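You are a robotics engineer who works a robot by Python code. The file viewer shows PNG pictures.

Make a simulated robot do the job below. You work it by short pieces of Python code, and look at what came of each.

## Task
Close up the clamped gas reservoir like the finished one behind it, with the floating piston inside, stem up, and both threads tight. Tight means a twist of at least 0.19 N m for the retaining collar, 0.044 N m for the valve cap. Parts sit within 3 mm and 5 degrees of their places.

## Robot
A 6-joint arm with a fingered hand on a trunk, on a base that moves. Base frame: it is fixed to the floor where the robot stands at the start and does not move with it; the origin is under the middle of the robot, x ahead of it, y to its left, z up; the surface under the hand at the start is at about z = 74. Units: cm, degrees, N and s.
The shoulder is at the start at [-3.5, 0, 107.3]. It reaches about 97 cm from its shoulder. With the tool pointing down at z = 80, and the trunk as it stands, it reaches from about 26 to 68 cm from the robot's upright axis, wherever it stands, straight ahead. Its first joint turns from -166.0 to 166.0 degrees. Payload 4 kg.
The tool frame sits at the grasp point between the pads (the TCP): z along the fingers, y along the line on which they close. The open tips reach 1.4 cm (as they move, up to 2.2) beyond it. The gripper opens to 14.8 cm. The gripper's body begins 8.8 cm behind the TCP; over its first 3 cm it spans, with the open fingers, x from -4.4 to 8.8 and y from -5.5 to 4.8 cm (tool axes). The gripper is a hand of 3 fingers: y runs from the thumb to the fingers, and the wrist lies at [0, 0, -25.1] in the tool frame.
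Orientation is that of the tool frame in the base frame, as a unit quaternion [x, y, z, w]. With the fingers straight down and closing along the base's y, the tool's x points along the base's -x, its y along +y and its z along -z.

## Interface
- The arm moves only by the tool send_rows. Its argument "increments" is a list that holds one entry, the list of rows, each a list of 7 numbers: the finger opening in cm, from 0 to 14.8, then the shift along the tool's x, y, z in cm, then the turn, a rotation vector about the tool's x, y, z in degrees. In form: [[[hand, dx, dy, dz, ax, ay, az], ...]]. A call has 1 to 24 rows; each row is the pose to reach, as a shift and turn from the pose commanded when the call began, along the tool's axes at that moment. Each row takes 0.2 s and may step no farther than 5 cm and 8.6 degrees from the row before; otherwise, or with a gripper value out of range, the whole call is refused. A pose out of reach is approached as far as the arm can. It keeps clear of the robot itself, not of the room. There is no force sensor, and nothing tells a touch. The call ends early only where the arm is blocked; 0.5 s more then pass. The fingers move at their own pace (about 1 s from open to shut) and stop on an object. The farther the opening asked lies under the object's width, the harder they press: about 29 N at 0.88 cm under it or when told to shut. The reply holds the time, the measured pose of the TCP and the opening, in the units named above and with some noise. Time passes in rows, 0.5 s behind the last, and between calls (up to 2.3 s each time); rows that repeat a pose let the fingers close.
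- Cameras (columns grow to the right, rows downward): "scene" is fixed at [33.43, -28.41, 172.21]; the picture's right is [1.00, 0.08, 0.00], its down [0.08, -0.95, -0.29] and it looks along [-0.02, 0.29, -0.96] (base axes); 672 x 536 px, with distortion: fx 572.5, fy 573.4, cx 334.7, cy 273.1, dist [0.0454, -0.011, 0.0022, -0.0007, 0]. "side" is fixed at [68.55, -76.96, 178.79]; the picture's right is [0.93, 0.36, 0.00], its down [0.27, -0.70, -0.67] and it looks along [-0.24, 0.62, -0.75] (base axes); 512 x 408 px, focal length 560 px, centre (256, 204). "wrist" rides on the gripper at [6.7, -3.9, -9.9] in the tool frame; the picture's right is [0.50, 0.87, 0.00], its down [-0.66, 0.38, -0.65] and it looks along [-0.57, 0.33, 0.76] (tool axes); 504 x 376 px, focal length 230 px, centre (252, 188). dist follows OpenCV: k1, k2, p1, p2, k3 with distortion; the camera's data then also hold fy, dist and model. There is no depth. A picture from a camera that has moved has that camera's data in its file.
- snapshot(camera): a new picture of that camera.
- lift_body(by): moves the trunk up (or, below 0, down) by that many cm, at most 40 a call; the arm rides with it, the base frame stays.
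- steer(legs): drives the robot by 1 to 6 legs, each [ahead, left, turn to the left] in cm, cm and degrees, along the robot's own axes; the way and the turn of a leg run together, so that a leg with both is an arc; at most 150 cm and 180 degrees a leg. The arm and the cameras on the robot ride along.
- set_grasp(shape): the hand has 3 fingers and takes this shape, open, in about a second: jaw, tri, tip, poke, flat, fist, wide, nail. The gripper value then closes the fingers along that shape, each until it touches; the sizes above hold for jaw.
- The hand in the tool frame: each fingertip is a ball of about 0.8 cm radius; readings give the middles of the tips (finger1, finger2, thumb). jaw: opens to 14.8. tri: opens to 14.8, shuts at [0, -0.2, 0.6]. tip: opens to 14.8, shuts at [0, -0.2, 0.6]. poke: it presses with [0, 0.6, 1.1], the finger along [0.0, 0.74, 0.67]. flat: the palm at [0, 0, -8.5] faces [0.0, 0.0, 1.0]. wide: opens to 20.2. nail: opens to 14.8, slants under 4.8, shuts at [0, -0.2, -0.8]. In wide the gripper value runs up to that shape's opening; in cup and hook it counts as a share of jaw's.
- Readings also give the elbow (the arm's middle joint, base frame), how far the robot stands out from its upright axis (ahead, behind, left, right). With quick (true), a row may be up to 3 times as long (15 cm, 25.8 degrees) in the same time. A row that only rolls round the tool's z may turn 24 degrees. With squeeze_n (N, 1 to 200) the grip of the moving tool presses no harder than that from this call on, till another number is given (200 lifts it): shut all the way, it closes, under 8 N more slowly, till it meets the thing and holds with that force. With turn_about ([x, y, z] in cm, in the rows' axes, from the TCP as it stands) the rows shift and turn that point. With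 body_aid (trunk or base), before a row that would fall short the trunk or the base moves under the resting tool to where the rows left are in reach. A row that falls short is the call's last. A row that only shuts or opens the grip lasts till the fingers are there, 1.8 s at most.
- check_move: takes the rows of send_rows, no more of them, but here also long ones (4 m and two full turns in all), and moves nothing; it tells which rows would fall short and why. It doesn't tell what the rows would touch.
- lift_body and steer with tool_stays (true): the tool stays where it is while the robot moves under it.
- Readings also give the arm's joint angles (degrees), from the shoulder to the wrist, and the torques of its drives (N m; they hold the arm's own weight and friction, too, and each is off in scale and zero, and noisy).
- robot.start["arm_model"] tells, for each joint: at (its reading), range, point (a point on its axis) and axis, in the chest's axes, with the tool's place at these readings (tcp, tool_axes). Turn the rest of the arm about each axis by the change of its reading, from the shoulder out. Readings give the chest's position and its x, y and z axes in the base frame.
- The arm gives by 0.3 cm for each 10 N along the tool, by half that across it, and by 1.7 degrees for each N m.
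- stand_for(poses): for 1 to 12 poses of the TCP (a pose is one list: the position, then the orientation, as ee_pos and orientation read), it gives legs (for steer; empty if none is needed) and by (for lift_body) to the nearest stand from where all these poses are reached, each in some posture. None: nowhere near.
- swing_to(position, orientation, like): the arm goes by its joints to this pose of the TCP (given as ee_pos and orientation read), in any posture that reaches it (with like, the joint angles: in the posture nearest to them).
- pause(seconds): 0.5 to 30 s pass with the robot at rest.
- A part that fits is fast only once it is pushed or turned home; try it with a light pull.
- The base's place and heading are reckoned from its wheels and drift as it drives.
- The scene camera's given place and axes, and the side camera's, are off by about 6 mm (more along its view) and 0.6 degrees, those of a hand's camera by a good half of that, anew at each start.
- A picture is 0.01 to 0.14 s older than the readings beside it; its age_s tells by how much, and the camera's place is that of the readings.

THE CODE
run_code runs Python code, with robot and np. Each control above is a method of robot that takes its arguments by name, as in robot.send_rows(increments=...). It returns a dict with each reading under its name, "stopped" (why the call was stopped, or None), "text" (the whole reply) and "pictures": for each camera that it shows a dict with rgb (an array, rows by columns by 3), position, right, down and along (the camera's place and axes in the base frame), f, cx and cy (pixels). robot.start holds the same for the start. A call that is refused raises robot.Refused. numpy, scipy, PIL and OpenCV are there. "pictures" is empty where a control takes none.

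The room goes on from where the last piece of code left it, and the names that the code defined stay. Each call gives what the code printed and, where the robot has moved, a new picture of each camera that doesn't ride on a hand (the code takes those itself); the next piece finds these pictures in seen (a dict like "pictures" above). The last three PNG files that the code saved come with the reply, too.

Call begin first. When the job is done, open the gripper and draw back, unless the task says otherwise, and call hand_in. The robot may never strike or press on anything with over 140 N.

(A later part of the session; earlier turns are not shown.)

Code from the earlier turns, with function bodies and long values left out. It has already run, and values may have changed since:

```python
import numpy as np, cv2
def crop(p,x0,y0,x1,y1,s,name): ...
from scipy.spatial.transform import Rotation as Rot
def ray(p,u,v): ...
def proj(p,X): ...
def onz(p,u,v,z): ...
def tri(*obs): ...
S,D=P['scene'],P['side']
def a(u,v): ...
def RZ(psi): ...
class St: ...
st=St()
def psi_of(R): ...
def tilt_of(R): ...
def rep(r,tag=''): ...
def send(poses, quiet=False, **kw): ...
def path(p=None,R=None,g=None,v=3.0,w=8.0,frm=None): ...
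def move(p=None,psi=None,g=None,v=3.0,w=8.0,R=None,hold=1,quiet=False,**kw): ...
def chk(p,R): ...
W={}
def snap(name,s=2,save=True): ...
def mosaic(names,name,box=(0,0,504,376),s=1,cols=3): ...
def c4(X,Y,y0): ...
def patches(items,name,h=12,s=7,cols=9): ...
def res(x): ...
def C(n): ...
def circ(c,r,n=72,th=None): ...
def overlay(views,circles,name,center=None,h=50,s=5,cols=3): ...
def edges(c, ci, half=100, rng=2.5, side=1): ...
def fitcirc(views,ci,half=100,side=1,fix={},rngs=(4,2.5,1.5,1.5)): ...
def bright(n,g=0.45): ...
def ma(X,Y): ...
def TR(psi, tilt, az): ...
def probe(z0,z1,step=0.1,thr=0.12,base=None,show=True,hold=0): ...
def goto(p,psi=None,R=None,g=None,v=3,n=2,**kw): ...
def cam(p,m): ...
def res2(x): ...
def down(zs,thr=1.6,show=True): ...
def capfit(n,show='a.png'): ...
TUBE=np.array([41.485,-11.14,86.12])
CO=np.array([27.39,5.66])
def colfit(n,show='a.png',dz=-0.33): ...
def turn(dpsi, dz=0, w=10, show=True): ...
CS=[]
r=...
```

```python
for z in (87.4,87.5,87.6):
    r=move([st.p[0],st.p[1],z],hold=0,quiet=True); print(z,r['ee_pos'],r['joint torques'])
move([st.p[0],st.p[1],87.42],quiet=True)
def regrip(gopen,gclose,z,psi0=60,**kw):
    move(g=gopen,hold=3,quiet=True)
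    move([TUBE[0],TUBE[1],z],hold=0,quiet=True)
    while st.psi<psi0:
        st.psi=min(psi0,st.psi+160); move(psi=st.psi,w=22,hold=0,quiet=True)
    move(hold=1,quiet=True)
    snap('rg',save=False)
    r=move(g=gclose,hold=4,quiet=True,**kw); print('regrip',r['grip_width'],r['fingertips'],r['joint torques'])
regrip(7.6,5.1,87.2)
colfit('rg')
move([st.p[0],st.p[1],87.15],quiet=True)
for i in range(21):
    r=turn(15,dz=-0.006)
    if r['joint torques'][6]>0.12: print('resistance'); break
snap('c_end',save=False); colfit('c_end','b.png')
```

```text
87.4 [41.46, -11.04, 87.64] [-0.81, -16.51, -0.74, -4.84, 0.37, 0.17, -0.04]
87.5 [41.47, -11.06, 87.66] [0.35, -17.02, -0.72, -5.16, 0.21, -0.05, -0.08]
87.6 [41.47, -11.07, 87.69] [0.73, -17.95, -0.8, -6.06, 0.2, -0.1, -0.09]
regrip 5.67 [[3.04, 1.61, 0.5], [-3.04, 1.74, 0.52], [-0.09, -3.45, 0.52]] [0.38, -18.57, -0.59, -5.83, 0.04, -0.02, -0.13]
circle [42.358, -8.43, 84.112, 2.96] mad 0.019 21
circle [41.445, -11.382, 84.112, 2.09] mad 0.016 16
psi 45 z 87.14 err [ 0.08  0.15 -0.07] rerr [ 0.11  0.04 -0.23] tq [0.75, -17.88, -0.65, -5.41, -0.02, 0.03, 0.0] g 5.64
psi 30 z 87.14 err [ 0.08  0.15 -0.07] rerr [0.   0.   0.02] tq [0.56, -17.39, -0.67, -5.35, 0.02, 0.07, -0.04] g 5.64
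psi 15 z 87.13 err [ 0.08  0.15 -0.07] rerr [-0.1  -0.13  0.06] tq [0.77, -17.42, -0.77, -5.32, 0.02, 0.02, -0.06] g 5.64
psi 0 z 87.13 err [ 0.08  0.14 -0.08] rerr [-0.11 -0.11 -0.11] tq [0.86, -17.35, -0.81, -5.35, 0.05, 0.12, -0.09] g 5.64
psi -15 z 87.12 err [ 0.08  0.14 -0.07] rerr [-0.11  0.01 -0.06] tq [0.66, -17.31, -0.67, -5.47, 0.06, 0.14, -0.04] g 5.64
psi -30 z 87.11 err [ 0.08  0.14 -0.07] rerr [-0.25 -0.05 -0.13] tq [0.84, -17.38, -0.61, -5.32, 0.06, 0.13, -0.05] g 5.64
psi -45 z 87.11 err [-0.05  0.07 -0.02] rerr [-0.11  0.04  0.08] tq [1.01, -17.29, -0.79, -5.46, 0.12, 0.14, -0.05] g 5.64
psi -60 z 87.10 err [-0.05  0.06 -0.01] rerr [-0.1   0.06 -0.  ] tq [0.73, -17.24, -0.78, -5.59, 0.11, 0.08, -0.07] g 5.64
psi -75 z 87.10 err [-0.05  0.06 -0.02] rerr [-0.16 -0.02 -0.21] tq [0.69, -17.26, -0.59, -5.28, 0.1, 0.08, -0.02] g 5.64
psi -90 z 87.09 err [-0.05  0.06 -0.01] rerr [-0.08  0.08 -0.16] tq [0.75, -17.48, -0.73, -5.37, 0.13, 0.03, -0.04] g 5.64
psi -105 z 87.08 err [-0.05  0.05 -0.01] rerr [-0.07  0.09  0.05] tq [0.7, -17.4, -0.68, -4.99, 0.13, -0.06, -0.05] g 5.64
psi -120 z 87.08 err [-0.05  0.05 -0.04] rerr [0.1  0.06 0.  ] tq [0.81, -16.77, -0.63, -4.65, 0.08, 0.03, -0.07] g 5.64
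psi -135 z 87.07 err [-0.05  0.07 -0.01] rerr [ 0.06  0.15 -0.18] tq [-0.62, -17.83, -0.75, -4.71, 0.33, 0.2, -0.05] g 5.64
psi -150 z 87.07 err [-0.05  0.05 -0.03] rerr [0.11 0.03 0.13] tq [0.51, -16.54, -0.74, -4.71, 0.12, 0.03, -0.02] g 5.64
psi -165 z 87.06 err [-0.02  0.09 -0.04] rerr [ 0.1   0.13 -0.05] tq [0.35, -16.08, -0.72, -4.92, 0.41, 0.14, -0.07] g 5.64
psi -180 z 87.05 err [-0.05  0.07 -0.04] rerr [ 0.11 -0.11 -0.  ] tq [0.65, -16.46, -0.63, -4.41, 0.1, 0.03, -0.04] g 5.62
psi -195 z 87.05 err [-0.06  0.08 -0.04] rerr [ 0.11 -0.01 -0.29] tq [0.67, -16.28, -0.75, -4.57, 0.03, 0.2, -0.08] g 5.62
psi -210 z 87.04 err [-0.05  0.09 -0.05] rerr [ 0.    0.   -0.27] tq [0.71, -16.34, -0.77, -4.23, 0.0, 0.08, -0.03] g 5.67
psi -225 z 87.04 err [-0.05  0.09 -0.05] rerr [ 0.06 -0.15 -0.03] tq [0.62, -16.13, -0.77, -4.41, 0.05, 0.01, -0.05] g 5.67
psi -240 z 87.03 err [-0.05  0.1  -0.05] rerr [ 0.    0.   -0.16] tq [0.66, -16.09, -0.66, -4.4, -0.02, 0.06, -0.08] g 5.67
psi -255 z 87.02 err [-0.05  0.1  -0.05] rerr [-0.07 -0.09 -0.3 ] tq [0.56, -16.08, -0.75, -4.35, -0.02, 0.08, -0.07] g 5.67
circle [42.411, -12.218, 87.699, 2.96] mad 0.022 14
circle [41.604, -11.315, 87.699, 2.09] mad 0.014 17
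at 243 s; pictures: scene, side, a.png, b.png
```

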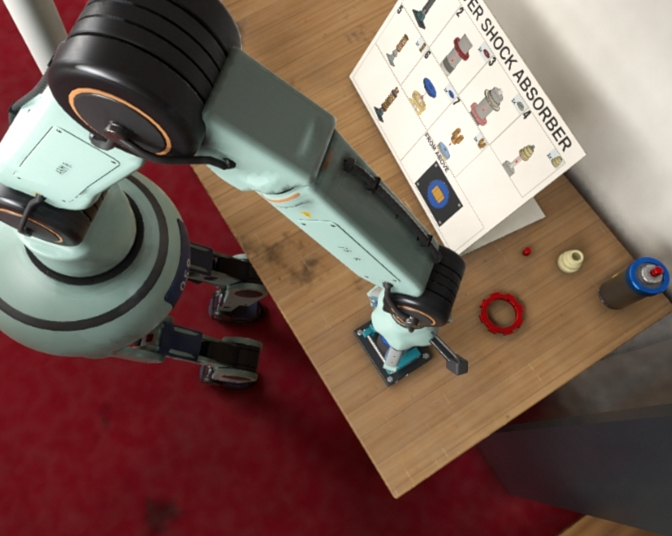

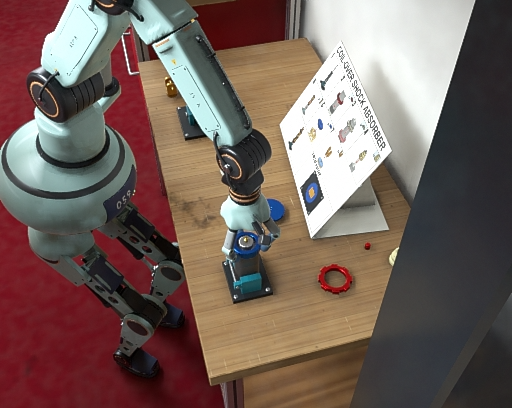

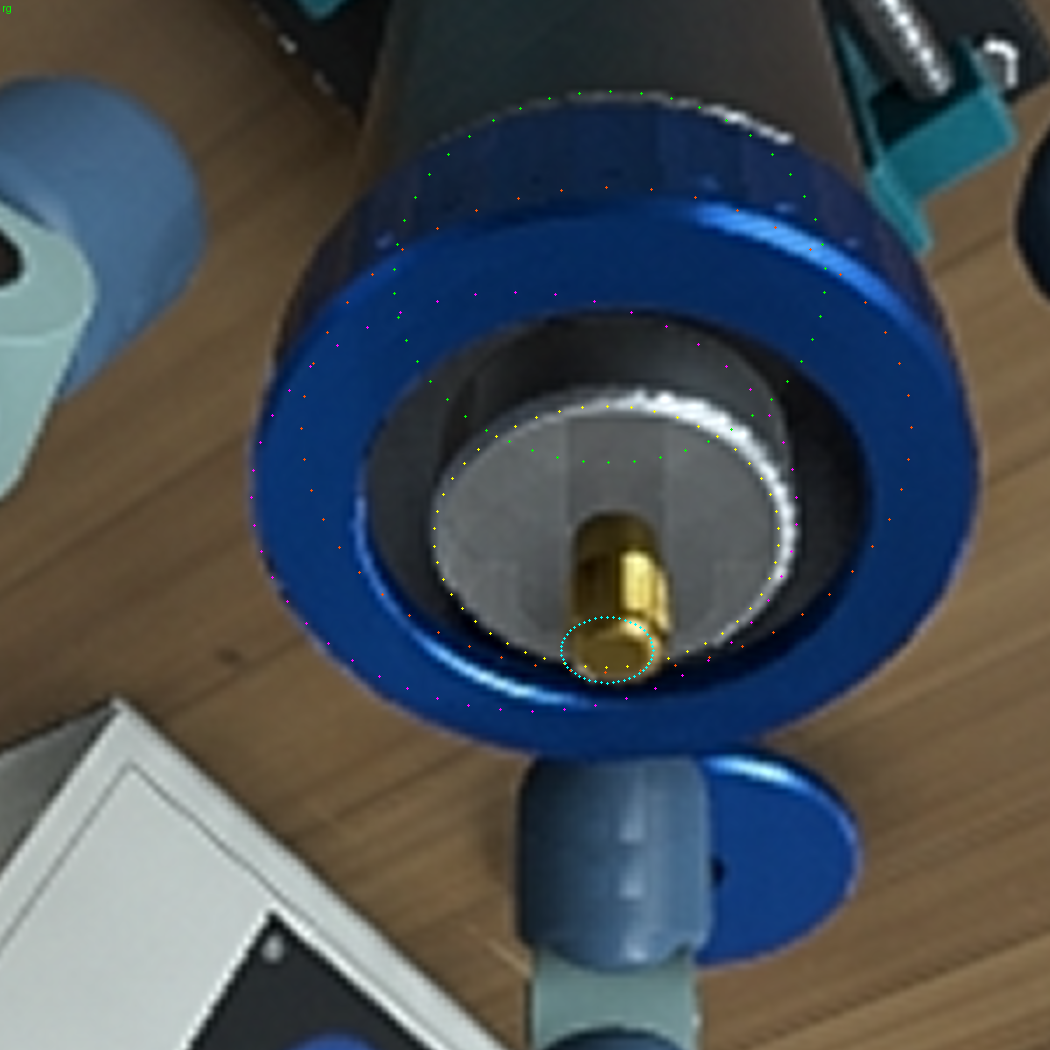

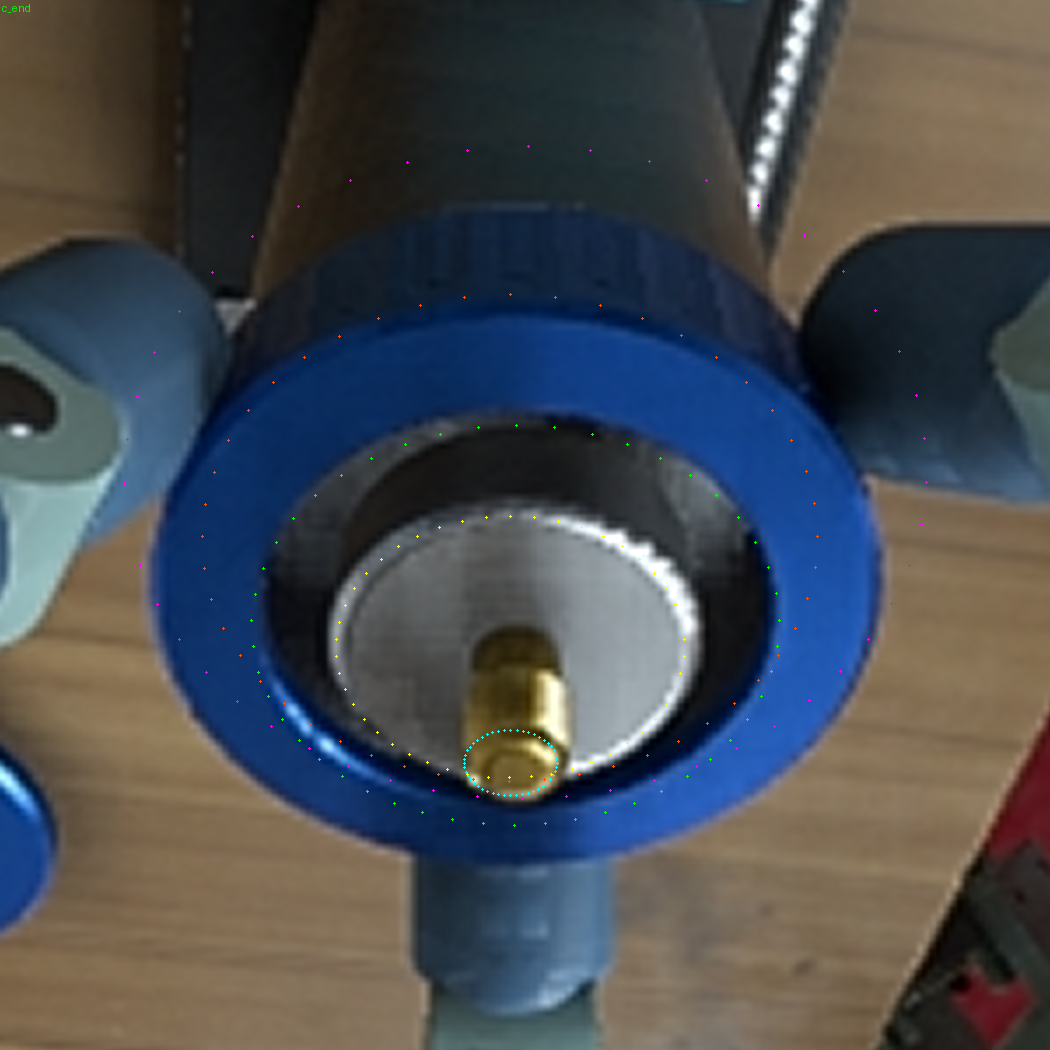

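```python
for z in (87.15,87.25,87.35):
    r=move([st.p[0],st.p[1],z],hold=0,quiet=True); print(z,r['ee_pos'],r['joint torques'])
move([st.p[0],st.p[1],87.12],quiet=True)
regrip(7.6,5.1,87.1)
def colh(n,z0=87.05,show=None):
    p=W[n]
    a_=fitcirc([n],[*TUBE[:2],z0,2.96],half=90,fix={3:2.96},rngs=(3,2,1.2))
    if show: overlay([n],[a_,[*TUBE[:2],87.58,1.41],[*TUBE[:2],88.8,.35]],show,h=75,s=7,cols=1)
    return a_
colh('rg',show='a.png')
move([st.p[0],st.p[1],87.05],quiet=True)
for i in range(21):
    r=turn(15,dz=-0.004)
    if r['joint torques'][6]>0.12: print('resistance'); break
snap('c_end',save=False); colh('c_end',show='b.png')
```

```text
87.15 [41.43, -11.04, 87.0] [0.72, -17.71, -0.68, -5.01, -0.02, 0.25, -0.08]
87.25 [41.43, -11.04, 87.02] [0.68, -18.07, -0.55, -5.67, 0.0, -0.02, -0.1]
87.35 [41.43, -11.0, 87.01] [0.88, -22.42, -0.73, -8.05, 0.06, 0.05, -0.06]
regrip 5.61 [[2.97, 1.69, 0.53], [-2.99, 1.69, 0.49], [0.01, -3.51, 0.42]] [0.47, -18.62, -0.74, -5.57, 0.15, 0.15, -0.1]
circle [41.471, -11.135, 87.219, 2.96] mad 0.009 34
psi 45 z 87.05 err [-0.09 -0.06 -0.1 ] rerr [-0.15  0.06  0.03] tq [0.75, -17.41, -0.74, -5.48, 0.0, 0.04, -0.03] g 5.61
psi 30 z 87.04 err [-0.09 -0.06 -0.1 ] rerr [-0.11 -0.03 -0.09] tq [0.79, -17.3, -0.77, -5.5, -0.02, 0.13, -0.07] g 5.61
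psi 15 z 87.04 err [-0.09 -0.05 -0.09] rerr [-0.26  0.2   0.06] tq [1.15, -18.35, -0.87, -6.23, 0.04, 0.1, -0.08] g 5.6
psi 0 z 87.03 err [-0.09 -0.03 -0.09] rerr [-0.11  0.11 -0.11] tq [0.89, -17.79, -0.57, -5.44, -0.03, -0.01, -0.03] g 5.6
psi -15 z 87.03 err [-0.09 -0.02 -0.1 ] rerr [-0.21  0.14 -0.06] tq [0.68, -17.31, -0.74, -5.62, 0.04, 0.14, -0.06] g 5.6
psi -30 z 87.03 err [-0.08 -0.02 -0.11] rerr [-0.22  0.06  0.09] tq [0.66, -17.21, -0.66, -5.45, 0.07, 0.13, -0.05] g 5.6
psi -45 z 87.02 err [-0.06 -0.01 -0.1 ] rerr [-0.12  0.3   0.08] tq [0.84, -17.84, -0.77, -5.54, 0.08, 0.23, -0.03] g 5.6
psi -60 z 87.02 err [-0.06 -0.02 -0.1 ] rerr [-0.2   0.11 -0.16] tq [0.2, -18.33, -0.71, -5.58, 0.04, 0.0, -0.04] g 5.58
psi -75 z 87.01 err [-0.05  0.1  -0.05] rerr [-0.18  0.14 -0.05] tq [0.88, -17.59, -0.74, -5.37, 0.12, 0.06, -0.04] g 5.58
psi -90 z 87.01 err [-0.05  0.1  -0.05] rerr [-0.16  0.16 -0.16] tq [0.71, -17.81, -0.76, -5.23, 0.14, 0.03, -0.07] g 5.58
psi -105 z 87.01 err [-0.03  0.08 -0.06] rerr [-0.05  0.25 -0.11] tq [0.91, -17.95, -0.63, -5.43, 0.05, 0.26, -0.04] g 5.58
psi -120 z 87.00 err [-0.02  0.06 -0.04] rerr [0.04 0.16 0.  ] tq [0.61, -19.24, -0.9, -6.19, 0.1, 0.04, -0.09] g 5.62
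psi -135 z 87.00 err [ 0.04  0.09 -0.02] rerr [ 0.11  0.04 -0.08] tq [1.55, -20.32, -0.73, -5.45, 0.01, 0.52, -0.03] g 5.62
psi -150 z 86.99 err [ 0.05  0.11 -0.01] rerr [0.19 0.17 0.02] tq [-0.89, -20.55, -0.71, -6.45, 0.43, 0.22, -0.02] g 5.62
psi -165 z 86.99 err [ 0.05  0.11 -0.02] rerr [ 0.1   0.13 -0.18] tq [-0.7, -20.66, -0.73, -6.76, 0.44, 0.17, -0.04] g 5.62
psi -180 z 86.99 err [ 0.04  0.11 -0.02] rerr [ 0.23  0.11 -0.34] tq [-0.86, -20.27, -0.91, -6.63, 0.52, 0.2, -0.03] g 5.62
psi -195 z 86.98 err [ 0.02  0.11 -0.02] rerr [ 0.    0.   -0.06] tq [-0.81, -20.73, -0.51, -6.63, 0.48, 0.1, 0.0] g 5.59
psi -210 z 86.98 err [0.02 0.11 0.  ] rerr [0.17 0.19 0.09] tq [-0.77, -22.16, -0.68, -7.08, 0.47, 0.23, 0.0] g 5.61
psi -225 z 86.97 err [0.02 0.1  0.01] rerr [ 0.04  0.11 -0.03] tq [0.51, -21.97, -0.83, -7.71, 0.24, -0.28, -0.07] g 5.61
psi -240 z 86.97 err [0.02 0.11 0.02] rerr [ 0.1  -0.06  0.25] tq [0.58, -21.17, -0.82, -7.97, 0.05, -0.25, -0.08] g 5.52
psi -255 z 86.97 err [0.02 0.11 0.03] rerr [ 0.16  0.02 -0.05] tq [0.57, -21.6, -0.85, -8.11, -0.05, -0.35, -0.01] g 5.52
circle [41.506, -11.23, 87.147, 2.96] mad 0.011 36
at 271 s; pictures: scene, side, a.png, b.png
```

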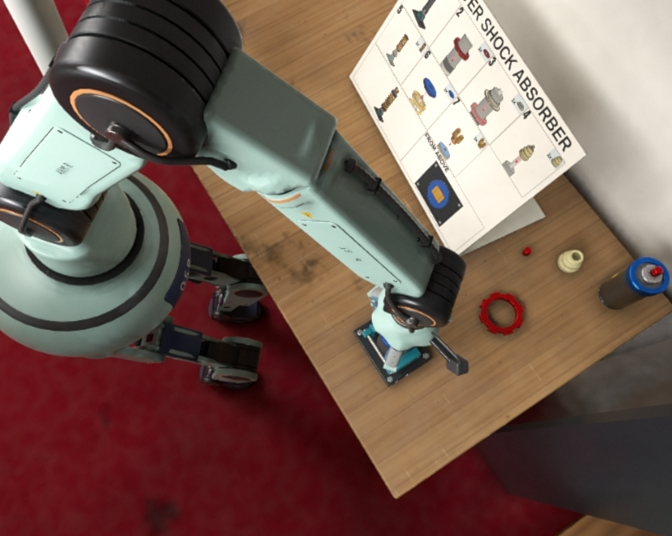

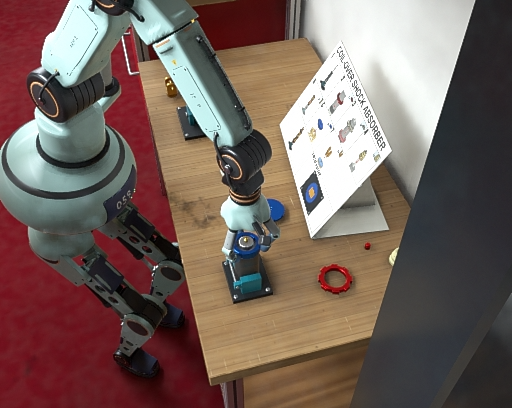

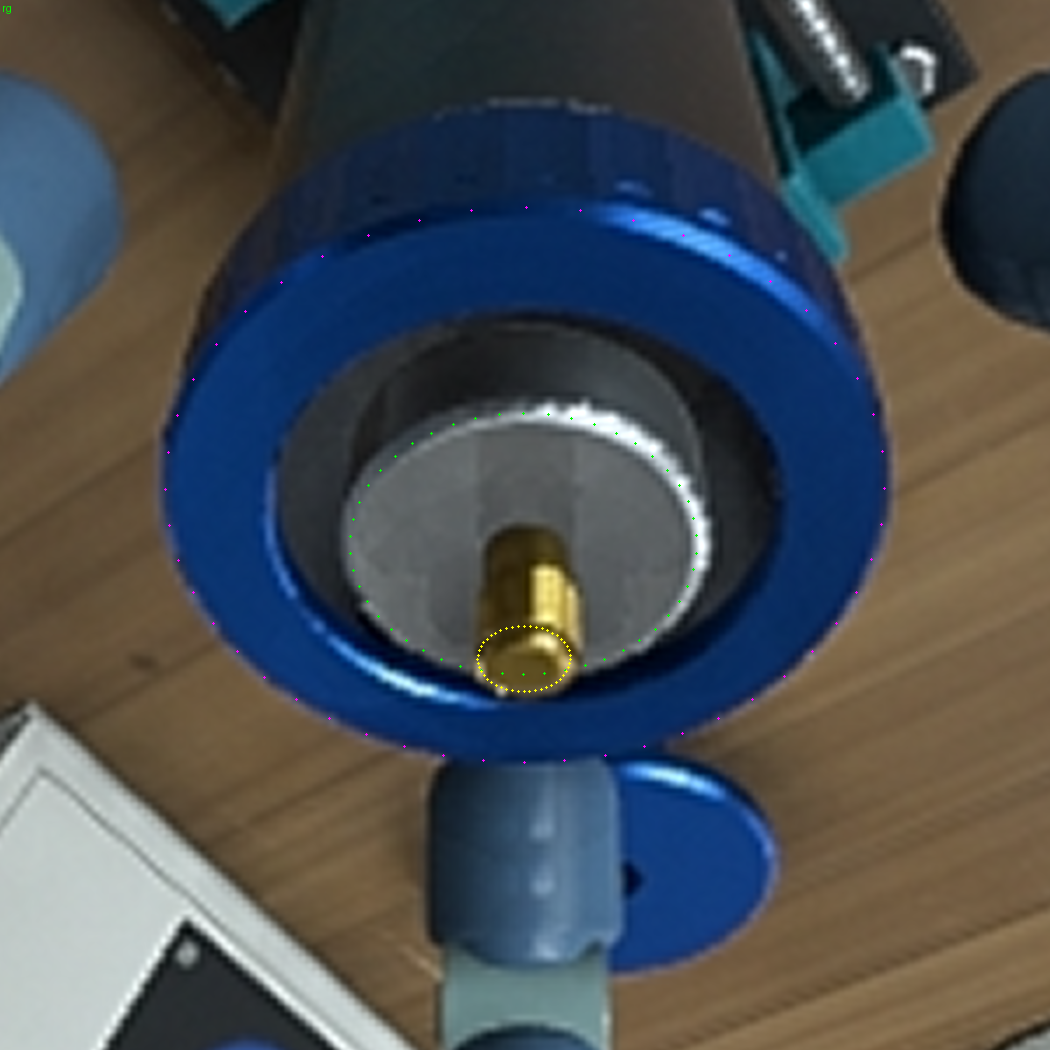

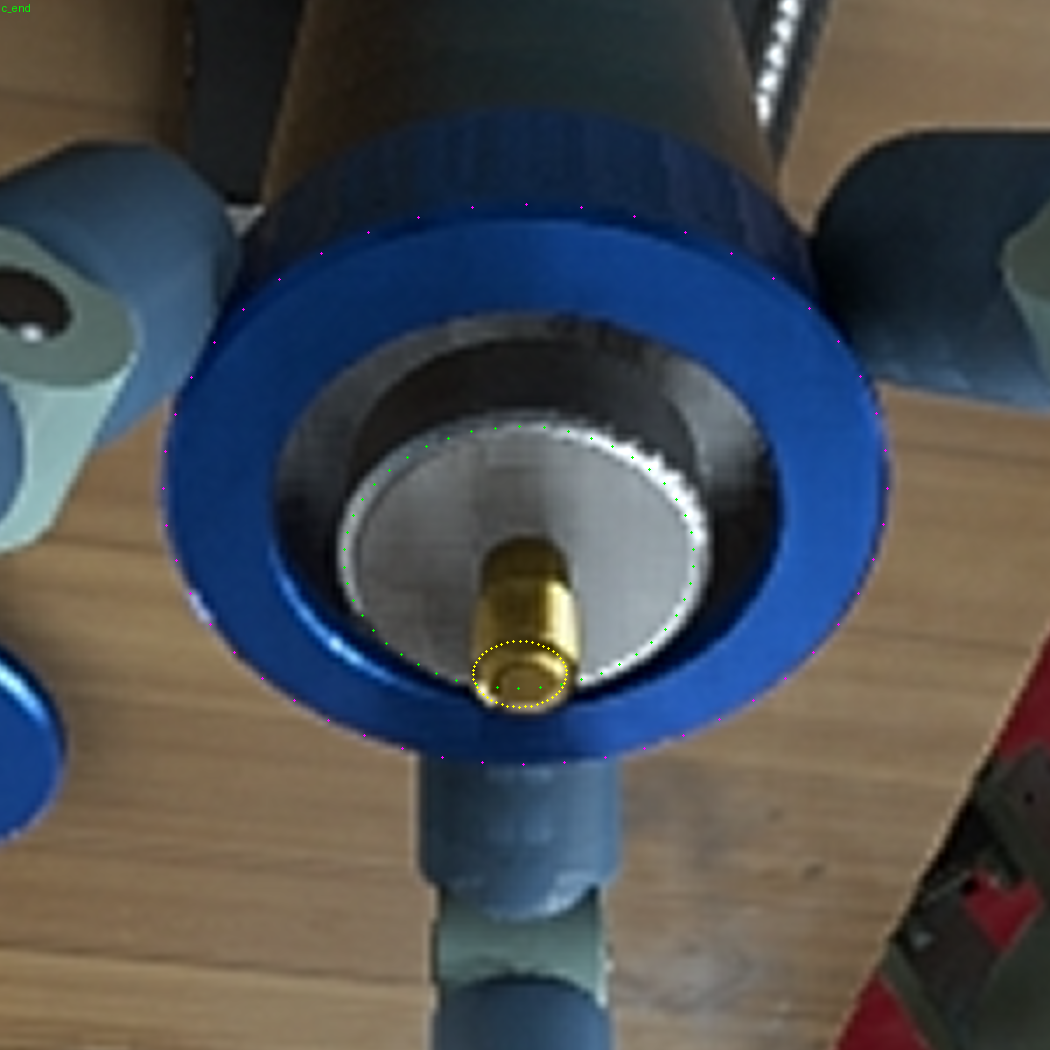

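```python
move([st.p[0],st.p[1],86.85],quiet=True)
regrip(7.6,5.1,86.95)
colh('rg',show='a.png')
move([st.p[0],st.p[1],86.9],quiet=True)
def screw(n,step=15,thr=0.12,base=-17.4,dz0=-0.008):
    dz=dz0
    for i in range(n):
        if st.psi-step<-262: return False
        r=turn(step,dz=dz)
        t=r['joint torques']
        dz=dz0+np.clip((t[1]-base)*0.008,-0.03,0.02)
        if t[6]>thr: print('resistance'); return True
    return False
screw(21)
snap('c_end',save=False); colh('c_end',show='b.png')
```

```text
regrip 5.64 [[2.99, 1.72, 0.43], [-2.98, 1.74, 0.41], [0.05, -3.52, 0.51]] [0.4, -18.41, -0.49, -5.58, 0.03, 0.08, -0.08]
circle [41.48, -11.075, 87.026, 2.96] mad 0.014 34
psi 45 z 86.89 err [-0.03  0.06 -0.2 ] rerr [0.11 0.04 0.03] tq [0.69, -17.8, -0.6, -5.28, 0.01, 0.05, -0.01] g 5.64
psi 30 z 86.88 err [-0.05  0.06 -0.19] rerr [ 0.08  0.14 -0.23] tq [0.97, -17.59, -0.72, -5.37, 0.0, 0.03, -0.04] g 5.64
psi 15 z 86.87 err [-0.05  0.07 -0.19] rerr [ 0.21  0.14 -0.18] tq [0.76, -17.5, -0.72, -5.2, 0.0, 0.06, -0.07] g 5.64
psi 0 z 86.86 err [-0.05  0.08 -0.19] rerr [ 0.23  0.   -0.11] tq [0.75, -17.64, -0.76, -5.24, 0.0, 0.09, -0.07] g 5.64
psi -15 z 86.85 err [-0.05  0.08 -0.18] rerr [ 0.23 -0.03 -0.29] tq [0.58, -17.69, -0.67, -5.2, 0.06, 0.02, -0.05] g 5.64
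psi -30 z 86.84 err [-0.03  0.09 -0.18] rerr [ 0.22 -0.06  0.09] tq [0.32, -17.77, -0.84, -6.53, 0.19, -0.54, -0.07] g 5.64
psi -45 z 86.83 err [-0.05  0.1  -0.18] rerr [ 0.06 -0.15 -0.28] tq [0.83, -18.0, -0.66, -5.24, 0.07, -0.03, -0.04] g 5.63
psi -60 z 86.82 err [-0.03  0.1  -0.17] rerr [ 0.04 -0.16 -0.16] tq [0.81, -17.54, -0.71, -5.45, 0.07, 0.07, -0.04] g 5.63
psi -75 z 86.81 err [-0.03  0.11 -0.17] rerr [ 0.11 -0.23 -0.21] tq [0.94, -17.4, -0.8, -5.38, 0.06, 0.09, -0.04] g 5.63
psi -90 z 86.80 err [-0.01  0.1  -0.09] rerr [-0.08 -0.24 -0.  ] tq [0.86, -17.47, -0.61, -5.35, 0.08, 0.13, -0.03] g 5.63
psi -105 z 86.79 err [ 0.01  0.1  -0.08] rerr [ 0.05 -0.25  0.05] tq [0.7, -17.3, -0.79, -5.18, 0.08, 0.1, -0.04] g 5.63
psi -120 z 86.79 err [-0.01  0.1  -0.09] rerr [-0.2  -0.11 -0.25] tq [1.32, -17.32, -0.84, -4.15, -0.02, 0.5, -0.03] g 5.63
psi -135 z 86.78 err [ 0.02  0.1  -0.09] rerr [-0.06 -0.15 -0.08] tq [0.74, -17.18, -0.85, -5.09, 0.03, 0.21, -0.03] g 5.63
psi -150 z 86.77 err [ 0.02  0.09 -0.08] rerr [-0.22 -0.06 -0.09] tq [0.63, -17.57, -0.63, -5.27, 0.05, 0.08, -0.05] g 5.63
psi -165 z 86.76 err [ 0.04  0.09 -0.08] rerr [-0.13  0.1  -0.05] tq [0.6, -17.51, -0.81, -5.28, 0.08, 0.05, -0.01] g 5.63
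psi -180 z 86.75 err [ 0.05  0.08 -0.07] rerr [-0.23  0.11 -0.  ] tq [0.71, -17.6, -0.64, -5.35, 0.05, 0.03, -0.07] g 5.63
psi -195 z 86.74 err [ 0.05  0.08 -0.07] rerr [-0.34  0.04 -0.06] tq [0.89, -17.46, -0.68, -5.15, 0.03, 0.07, -0.13] g 5.58
psi -210 z 86.74 err [-0.08  0.1   0.03] rerr [-0.22  0.06 -0.13] tq [1.23, -16.37, -0.76, -3.64, -0.06, 0.47, -0.04] g 5.61
psi -225 z 86.74 err [-0.05  0.08  0.05] rerr [-0.11  0.04 -0.03] tq [0.45, -17.06, -0.75, -5.02, -0.07, 0.26, -0.05] g 5.6
psi -240 z 86.73 err [-0.08  0.07  0.05] rerr [-0.26  0.02 -0.  ] tq [1.35, -17.07, -0.71, -3.75, -0.07, 0.64, -0.05] g 5.6
psi -255 z 86.73 err [-0.05  0.06  0.05] rerr [-0.18  0.14 -0.05] tq [0.84, -17.24, -0.83, -5.33, -0.01, 0.02, -0.03] g 5.62
circle [41.481, -11.206, 86.966, 2.96] mad 0.008 37
at 296 s; pictures: scene, side, a.png, b.png
```

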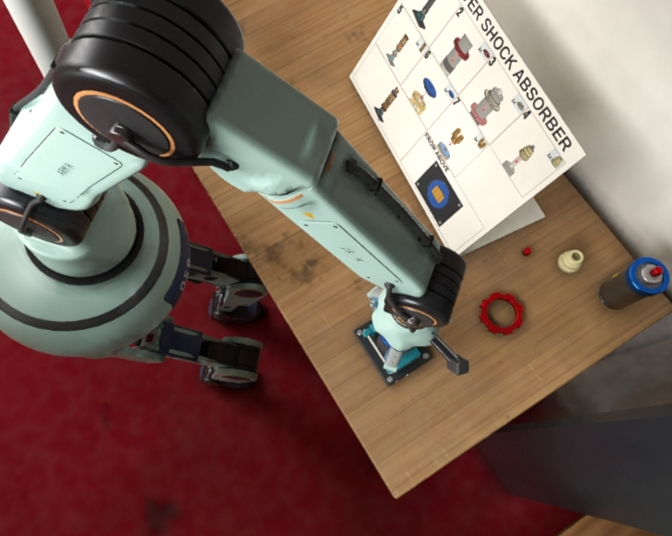

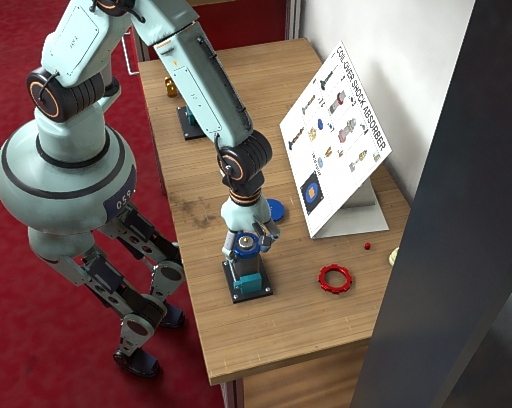

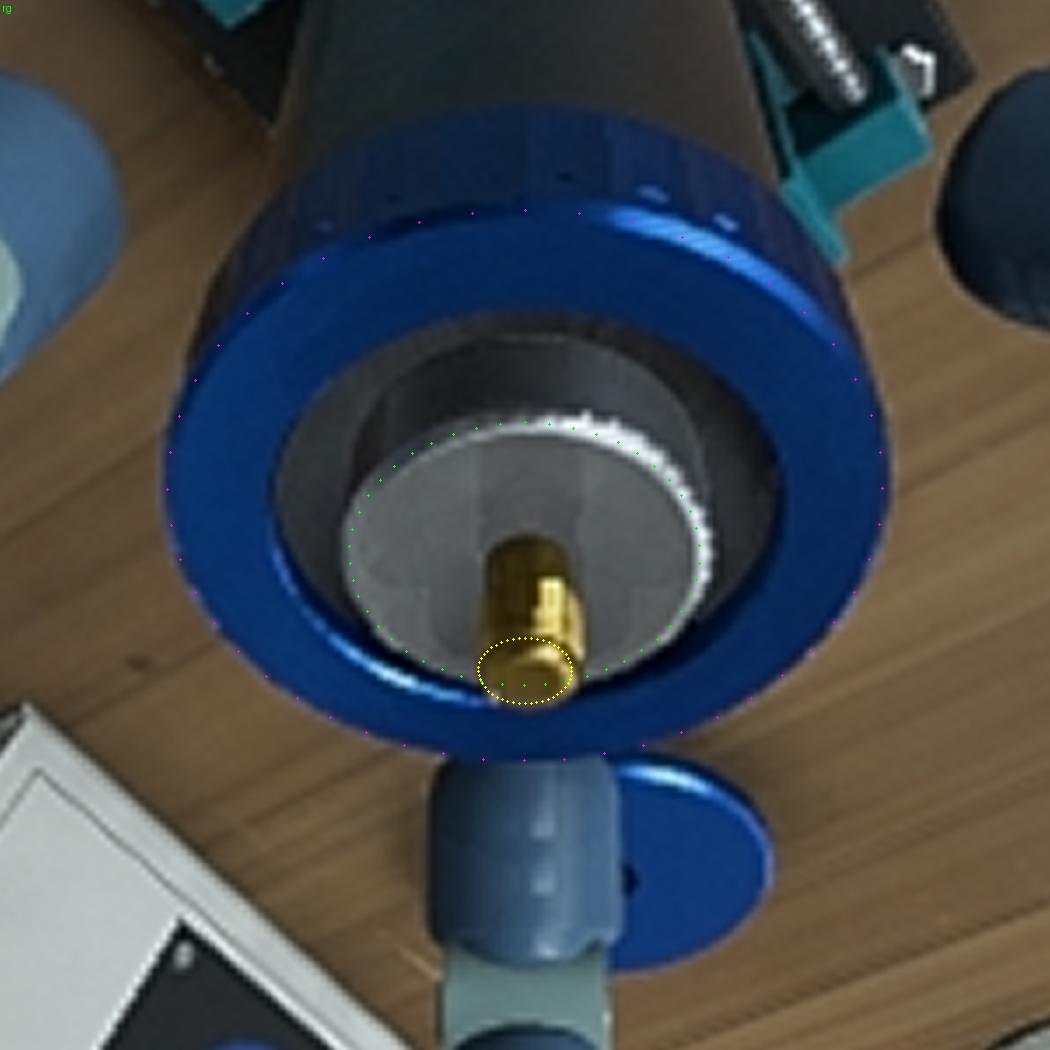

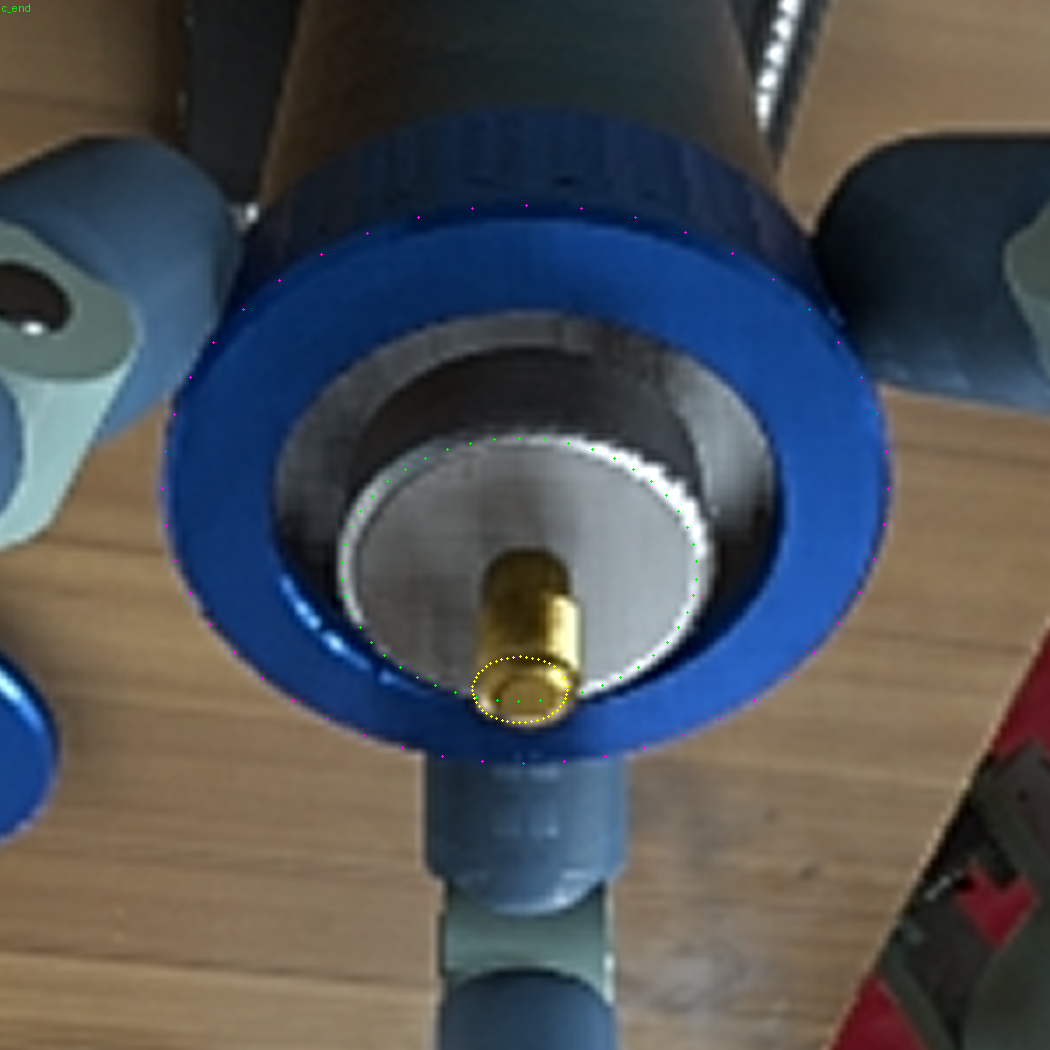

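```python
regrip(7.6,5.1,86.8)
colh('rg',z0=86.9,show='a.png')
move([st.p[0],st.p[1],86.75],quiet=True)
screw(40,step=8,thr=0.08,dz0=-0.0044)
snap('c_end',save=False); colh('c_end',z0=86.8,show='b.png')
```

```text
regrip 5.61 [[3.01, 1.68, 0.48], [-3.01, 1.69, 0.48], [0.03, -3.54, 0.53]] [0.41, -18.73, -0.69, -5.77, 0.05, -0.05, -0.08]
circle [41.424, -11.165, 86.973, 2.96] mad 0.015 36
psi 52 z 86.75 err [-0.08  0.09 -0.02] rerr [-0.05  0.1   0.1 ] tq [0.72, -17.78, -0.74, -5.61, -0.04, 0.03, -0.03] g 5.63
psi 44 z 86.74 err [-0.08  0.09 -0.01] rerr [-0.09  0.21 -0.21] tq [0.73, -17.56, -0.55, -5.5, 0.03, 0.02, -0.02] g 5.63
psi 36 z 86.73 err [-0.08  0.09 -0.  ] rerr [-0.04  0.11  0.  ] tq [0.68, -17.55, -0.69, -5.38, 0.02, 0.09, -0.06] g 5.63
psi 28 z 86.73 err [-0.08  0.08 -0.01] rerr [-0.11 -0.03  0.02] tq [0.77, -17.74, -0.57, -5.17, 0.03, 0.02, -0.01] g 5.63
psi 20 z 86.72 err [-0.09  0.07  0.  ] rerr [-0.02  0.11 -0.08] tq [0.6, -17.86, -0.81, -5.31, 0.06, -0.02, -0.03] g 5.63
psi 12 z 86.71 err [-0.01  0.02 -0.05] rerr [0.   0.   0.06] tq [0.71, -17.85, -0.77, -5.31, 0.04, 0.01, -0.06] g 5.63
psi 4 z 86.70 err [-0.01  0.02 -0.04] rerr [0.   0.   0.01] tq [0.76, -17.98, -0.68, -4.81, 0.02, 0.0, -0.07] g 5.63
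psi -4 z 86.69 err [ 0.01  0.03 -0.04] rerr [-0.   -0.11  0.22] tq [0.69, -17.39, -0.75, -5.29, 0.03, 0.1, -0.03] g 5.68
psi -12 z 86.69 err [ 0.01  0.03 -0.04] rerr [ 0.11 -0.01  0.18] tq [0.73, -17.55, -0.75, -5.39, 0.04, 0.08, -0.05] g 5.68
psi -20 z 86.68 err [ 0.01  0.03 -0.03] rerr [0.02 0.11 0.08] tq [0.67, -17.68, -0.69, -5.06, -0.01, 0.05, -0.02] g 5.68
psi -28 z 86.68 err [ 0.01  0.03 -0.04] rerr [ 0.03  0.11 -0.13] tq [0.76, -17.52, -0.71, -5.38, 0.06, 0.12, -0.05] g 5.68
psi -36 z 86.67 err [ 0.01  0.03 -0.03] rerr [0.   0.   0.11] tq [0.79, -17.36, -0.64, -5.34, 0.05, 0.11, -0.04] g 5.68
psi -44 z 86.67 err [ 0.01  0.04 -0.03] rerr [-0.11  0.04 -0.05] tq [0.63, -17.8, -0.87, -5.15, -0.04, 0.03, -0.01] g 5.64
psi -52 z 86.66 err [ 0.01  0.04 -0.03] rerr [-0.21  0.1   0.15] tq [0.68, -17.63, -0.62, -5.36, 0.12, 0.13, -0.01] g 5.64
psi -60 z 86.65 err [ 0.01  0.04 -0.02] rerr [-0.26  0.02  0.25] tq [0.96, -17.74, -0.77, -5.04, 0.1, 0.06, -0.03] g 5.64
psi -68 z 86.65 err [-0.02  0.13 -0.05] rerr [-0.16 -0.03  0.02] tq [0.69, -16.65, -0.64, -4.46, 0.04, -0.05, -0.11] g 5.64
psi -76 z 86.65 err [-0.02  0.14 -0.05] rerr [ 0.    0.   -0.03] tq [0.66, -16.41, -0.65, -4.85, 0.05, 0.16, -0.03] g 5.64
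psi -84 z 86.65 err [-0.02  0.14 -0.04] rerr [-0.08 -0.09  0.  ] tq [0.62, -17.28, -0.69, -4.72, 0.08, 0.21, -0.1] g 5.64
psi -92 z 86.65 err [-0.02  0.13 -0.03] rerr [-0.16  0.    0.06] tq [0.82, -17.88, -0.67, -5.12, 0.06, 0.19, -0.09] g 5.64
psi -100 z 86.64 err [-0.02  0.12 -0.03] rerr [0.   0.   0.34] tq [0.68, -17.15, -0.57, -4.8, 0.22, -0.03, 0.02] g 5.64
psi -108 z 86.64 err [-0.02  0.11 -0.03] rerr [-0.07  0.09  0.34] tq [0.73, -17.33, -0.53, -5.37, 0.32, 0.08, 0.12] g 5.64
resistance
circle [41.539, -11.08, 86.895, 2.96] mad 0.010 37
at 317 s; pictures: scene, side, a.png, b.png
```

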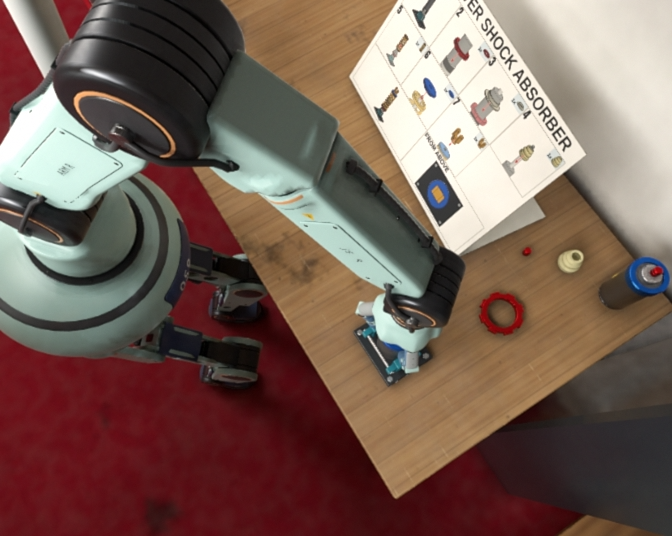

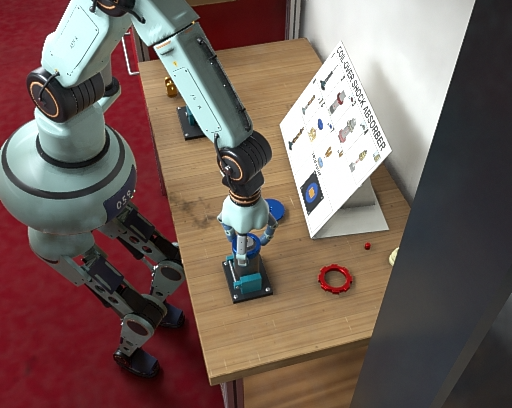

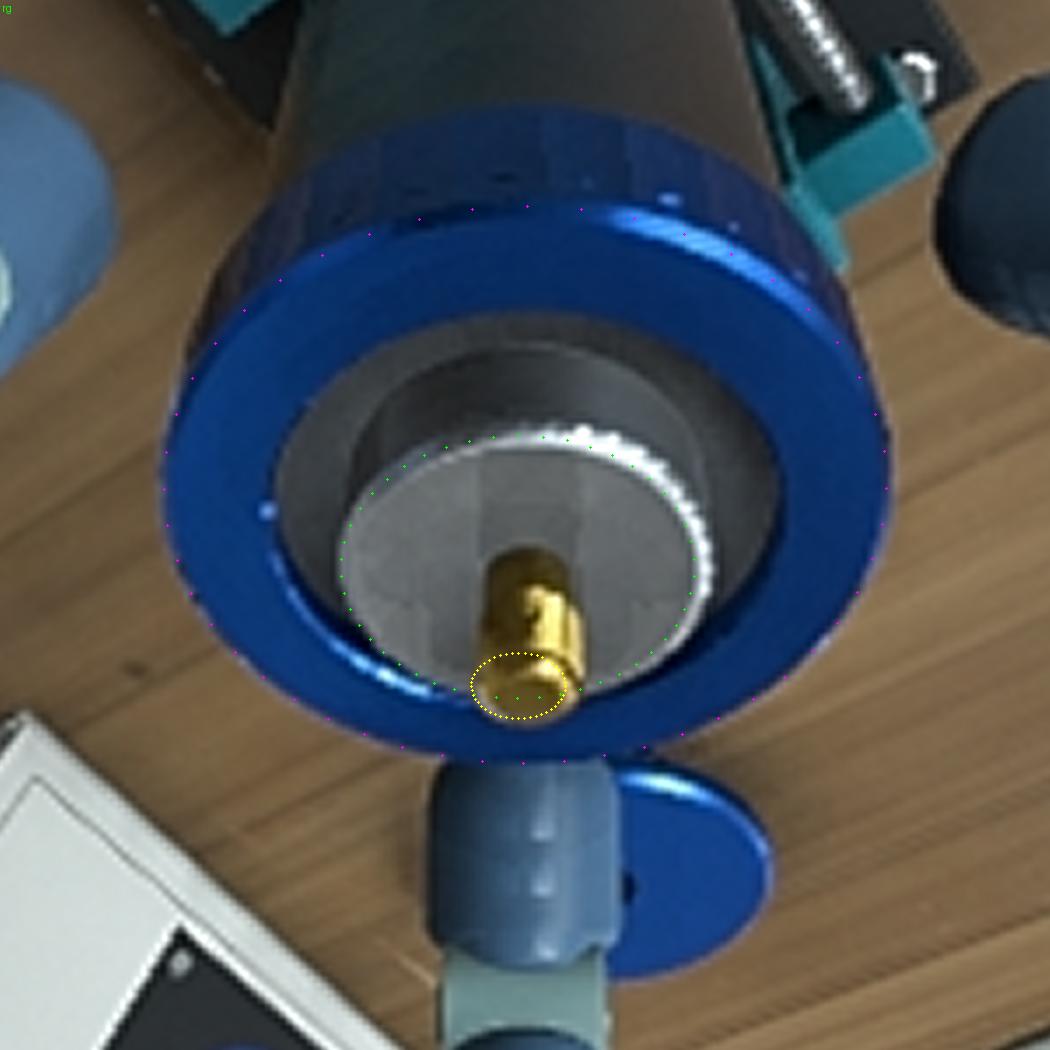

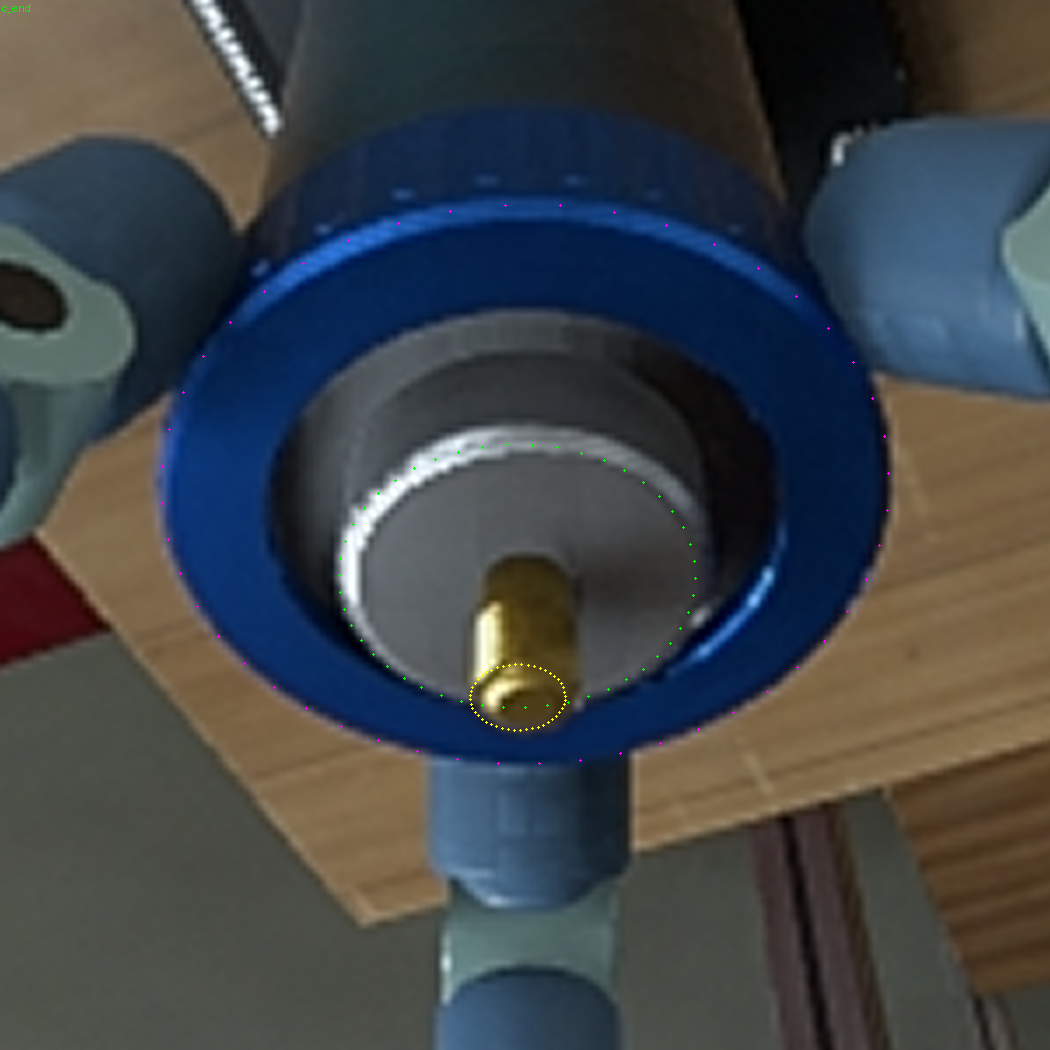

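```python
tt=[]
for i in range(14):
    r=turn(2); tt.append(r['joint torques'][6]); print('   ',r['fingertips'])
    if len(tt)>1 and np.mean(tt[-2:])>0.27: break
print([robot.pause(seconds=0.5)['joint torques'][6] for i in range(4)])
```

```text
psi -110 z 86.64 err [-0.02  0.11 -0.05] rerr [0.   0.   0.46] tq [0.96, -16.95, -0.68, -4.97, 0.34, 0.21, 0.11] g 5.66
    [[3.06, 1.72, 0.46], [-2.99, 1.79, 0.5], [0.03, -3.54, 0.53]]
psi -112 z 86.64 err [-0.02  0.11 -0.03] rerr [-0.06  0.1   0.4 ] tq [0.77, -17.55, -0.77, -5.24, 0.26, 0.04, 0.14] g 5.66
    [[3.06, 1.72, 0.46], [-2.99, 1.79, 0.5], [0.03, -3.54, 0.53]]
psi -114 z 86.64 err [-0.02  0.11 -0.03] rerr [0.03 0.16 0.59] tq [0.63, -17.5, -0.78, -5.38, 0.27, 0.08, 0.21] g 5.64
    [[3.06, 1.72, 0.46], [-2.99, 1.79, 0.5], [0.03, -3.54, 0.53]]
psi -116 z 86.64 err [-0.03  0.11 -0.03] rerr [0.04 0.16 0.58] tq [1.18, -18.02, -0.71, -5.07, 0.43, 0.09, 0.24] g 5.64
    [[2.96, 1.76, 0.42], [-2.99, 1.79, 0.5], [0.03, -3.54, 0.53]]
psi -118 z 86.64 err [-0.03  0.11 -0.05] rerr [0.1  0.06 0.52] tq [0.86, -16.69, -0.6, -4.51, 0.31, 0.05, 0.28] g 5.64
    [[2.96, 1.76, 0.42], [-2.99, 1.79, 0.5], [0.03, -3.54, 0.53]]
psi -120 z 86.64 err [-0.03  0.11 -0.03] rerr [0.   0.   0.67] tq [0.77, -17.36, -0.73, -4.95, 0.32, 0.1, 0.28] g 5.64
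    [[3.13, 1.8, 0.48], [-2.99, 1.79, 0.5], [0.03, -3.54, 0.53]]
[0.28, 0.26, 0.23, 0.26]
at 322 s; pictures: scene, side
```

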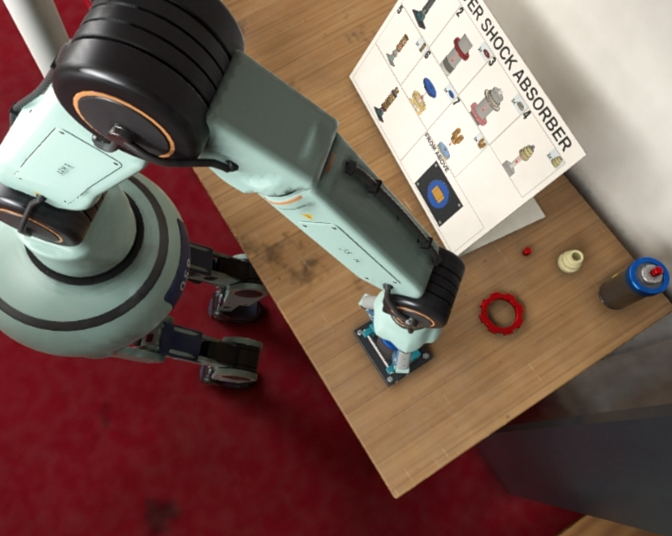

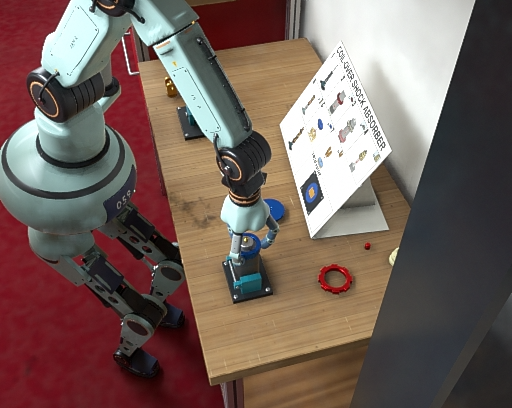

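```python
move(g=7.6,hold=4,quiet=True)
move([*TUBE[:2],93],v=1.5,quiet=True)
cb,e=tri((C('r1'),384,44),(C('r2'),413.5,111.5),(C('w1'),197,167),(C('w2'),310,157),(C('t40'),227.5,202));print('card bottom',cb,e)
cf,e=tri((C('r1'),335.5,191),(C('r2'),302,215),(C('r3'),226,234.5));print('card foot',cf,e)
ct,e=tri((C('w1'),183.5,326),(S,584,153),(D,391,150));print('card top',ct,e)
u=(cf-cb)[:2];u/=np.linalg.norm(u);nrm=np.array([u[1],-u[0]]);print(u,nrm,np.degrees(np.arctan2(u[1],u[0])))
RC,e=tri((C('r2'),308,178),(C('r3'),246,202),(C('t40'),167,230.5),(C('t-20'),325,236),(C('w2'),311,208.5));print(RC,e)
for nme,X in (('cap',RC),('top',ct)): print(nme,'s',(X-cb)[:2]@u,'n',(X-cb)[:2]@nrm)
bs,e=tri((C('r1'),277,201.5),(C('r3'),176,213),(C('r4'),485/1.5,67/1.5),(C('r5'),(1252-756)/1.5,101/1.5));print('bump stop top',bs,e, (bs-cb)[:2]@u,(bs-cb)[:2]@nrm)
rr,e=tri((C('r1'),258.5,73),(C('r2'),310,72.5),(C('r3'),288,96));print('red ring',rr,e,(rr-cb)[:2]@u,(rr-cb)[:2]@nrm)
```

```text
card bottom [51.66  4.81 74.13] [0.04, 0.05, 0.11, 0.1, 0.09]
card foot [68.35 14.17 74.08] [0.03, 0.04, 0.06]
card top [ 64.25  12.64 100.65] [0.51, 0.91, 0.47]
[0.87 0.49] [ 0.49 -0.87] 29.269307416886395
[64.74  7.11 74.88] [0.04, 0.08, 0.22, 0.07, 0.16]
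cap s 12.533329758824042 n 4.3922762047224655
top s 14.80965116346759 n -0.671987870243985
bump stop top [71.91  5.49 77.71] [0.0, 0.05, 0.03, 0.06] 17.9942470394041 9.301823461867851
red ring [59.94 -4.54 74.44] [0.02, 0.04, 0.03] 2.6463496804037687 12.205436734382866
at 326 s; pictures: scene, side
```

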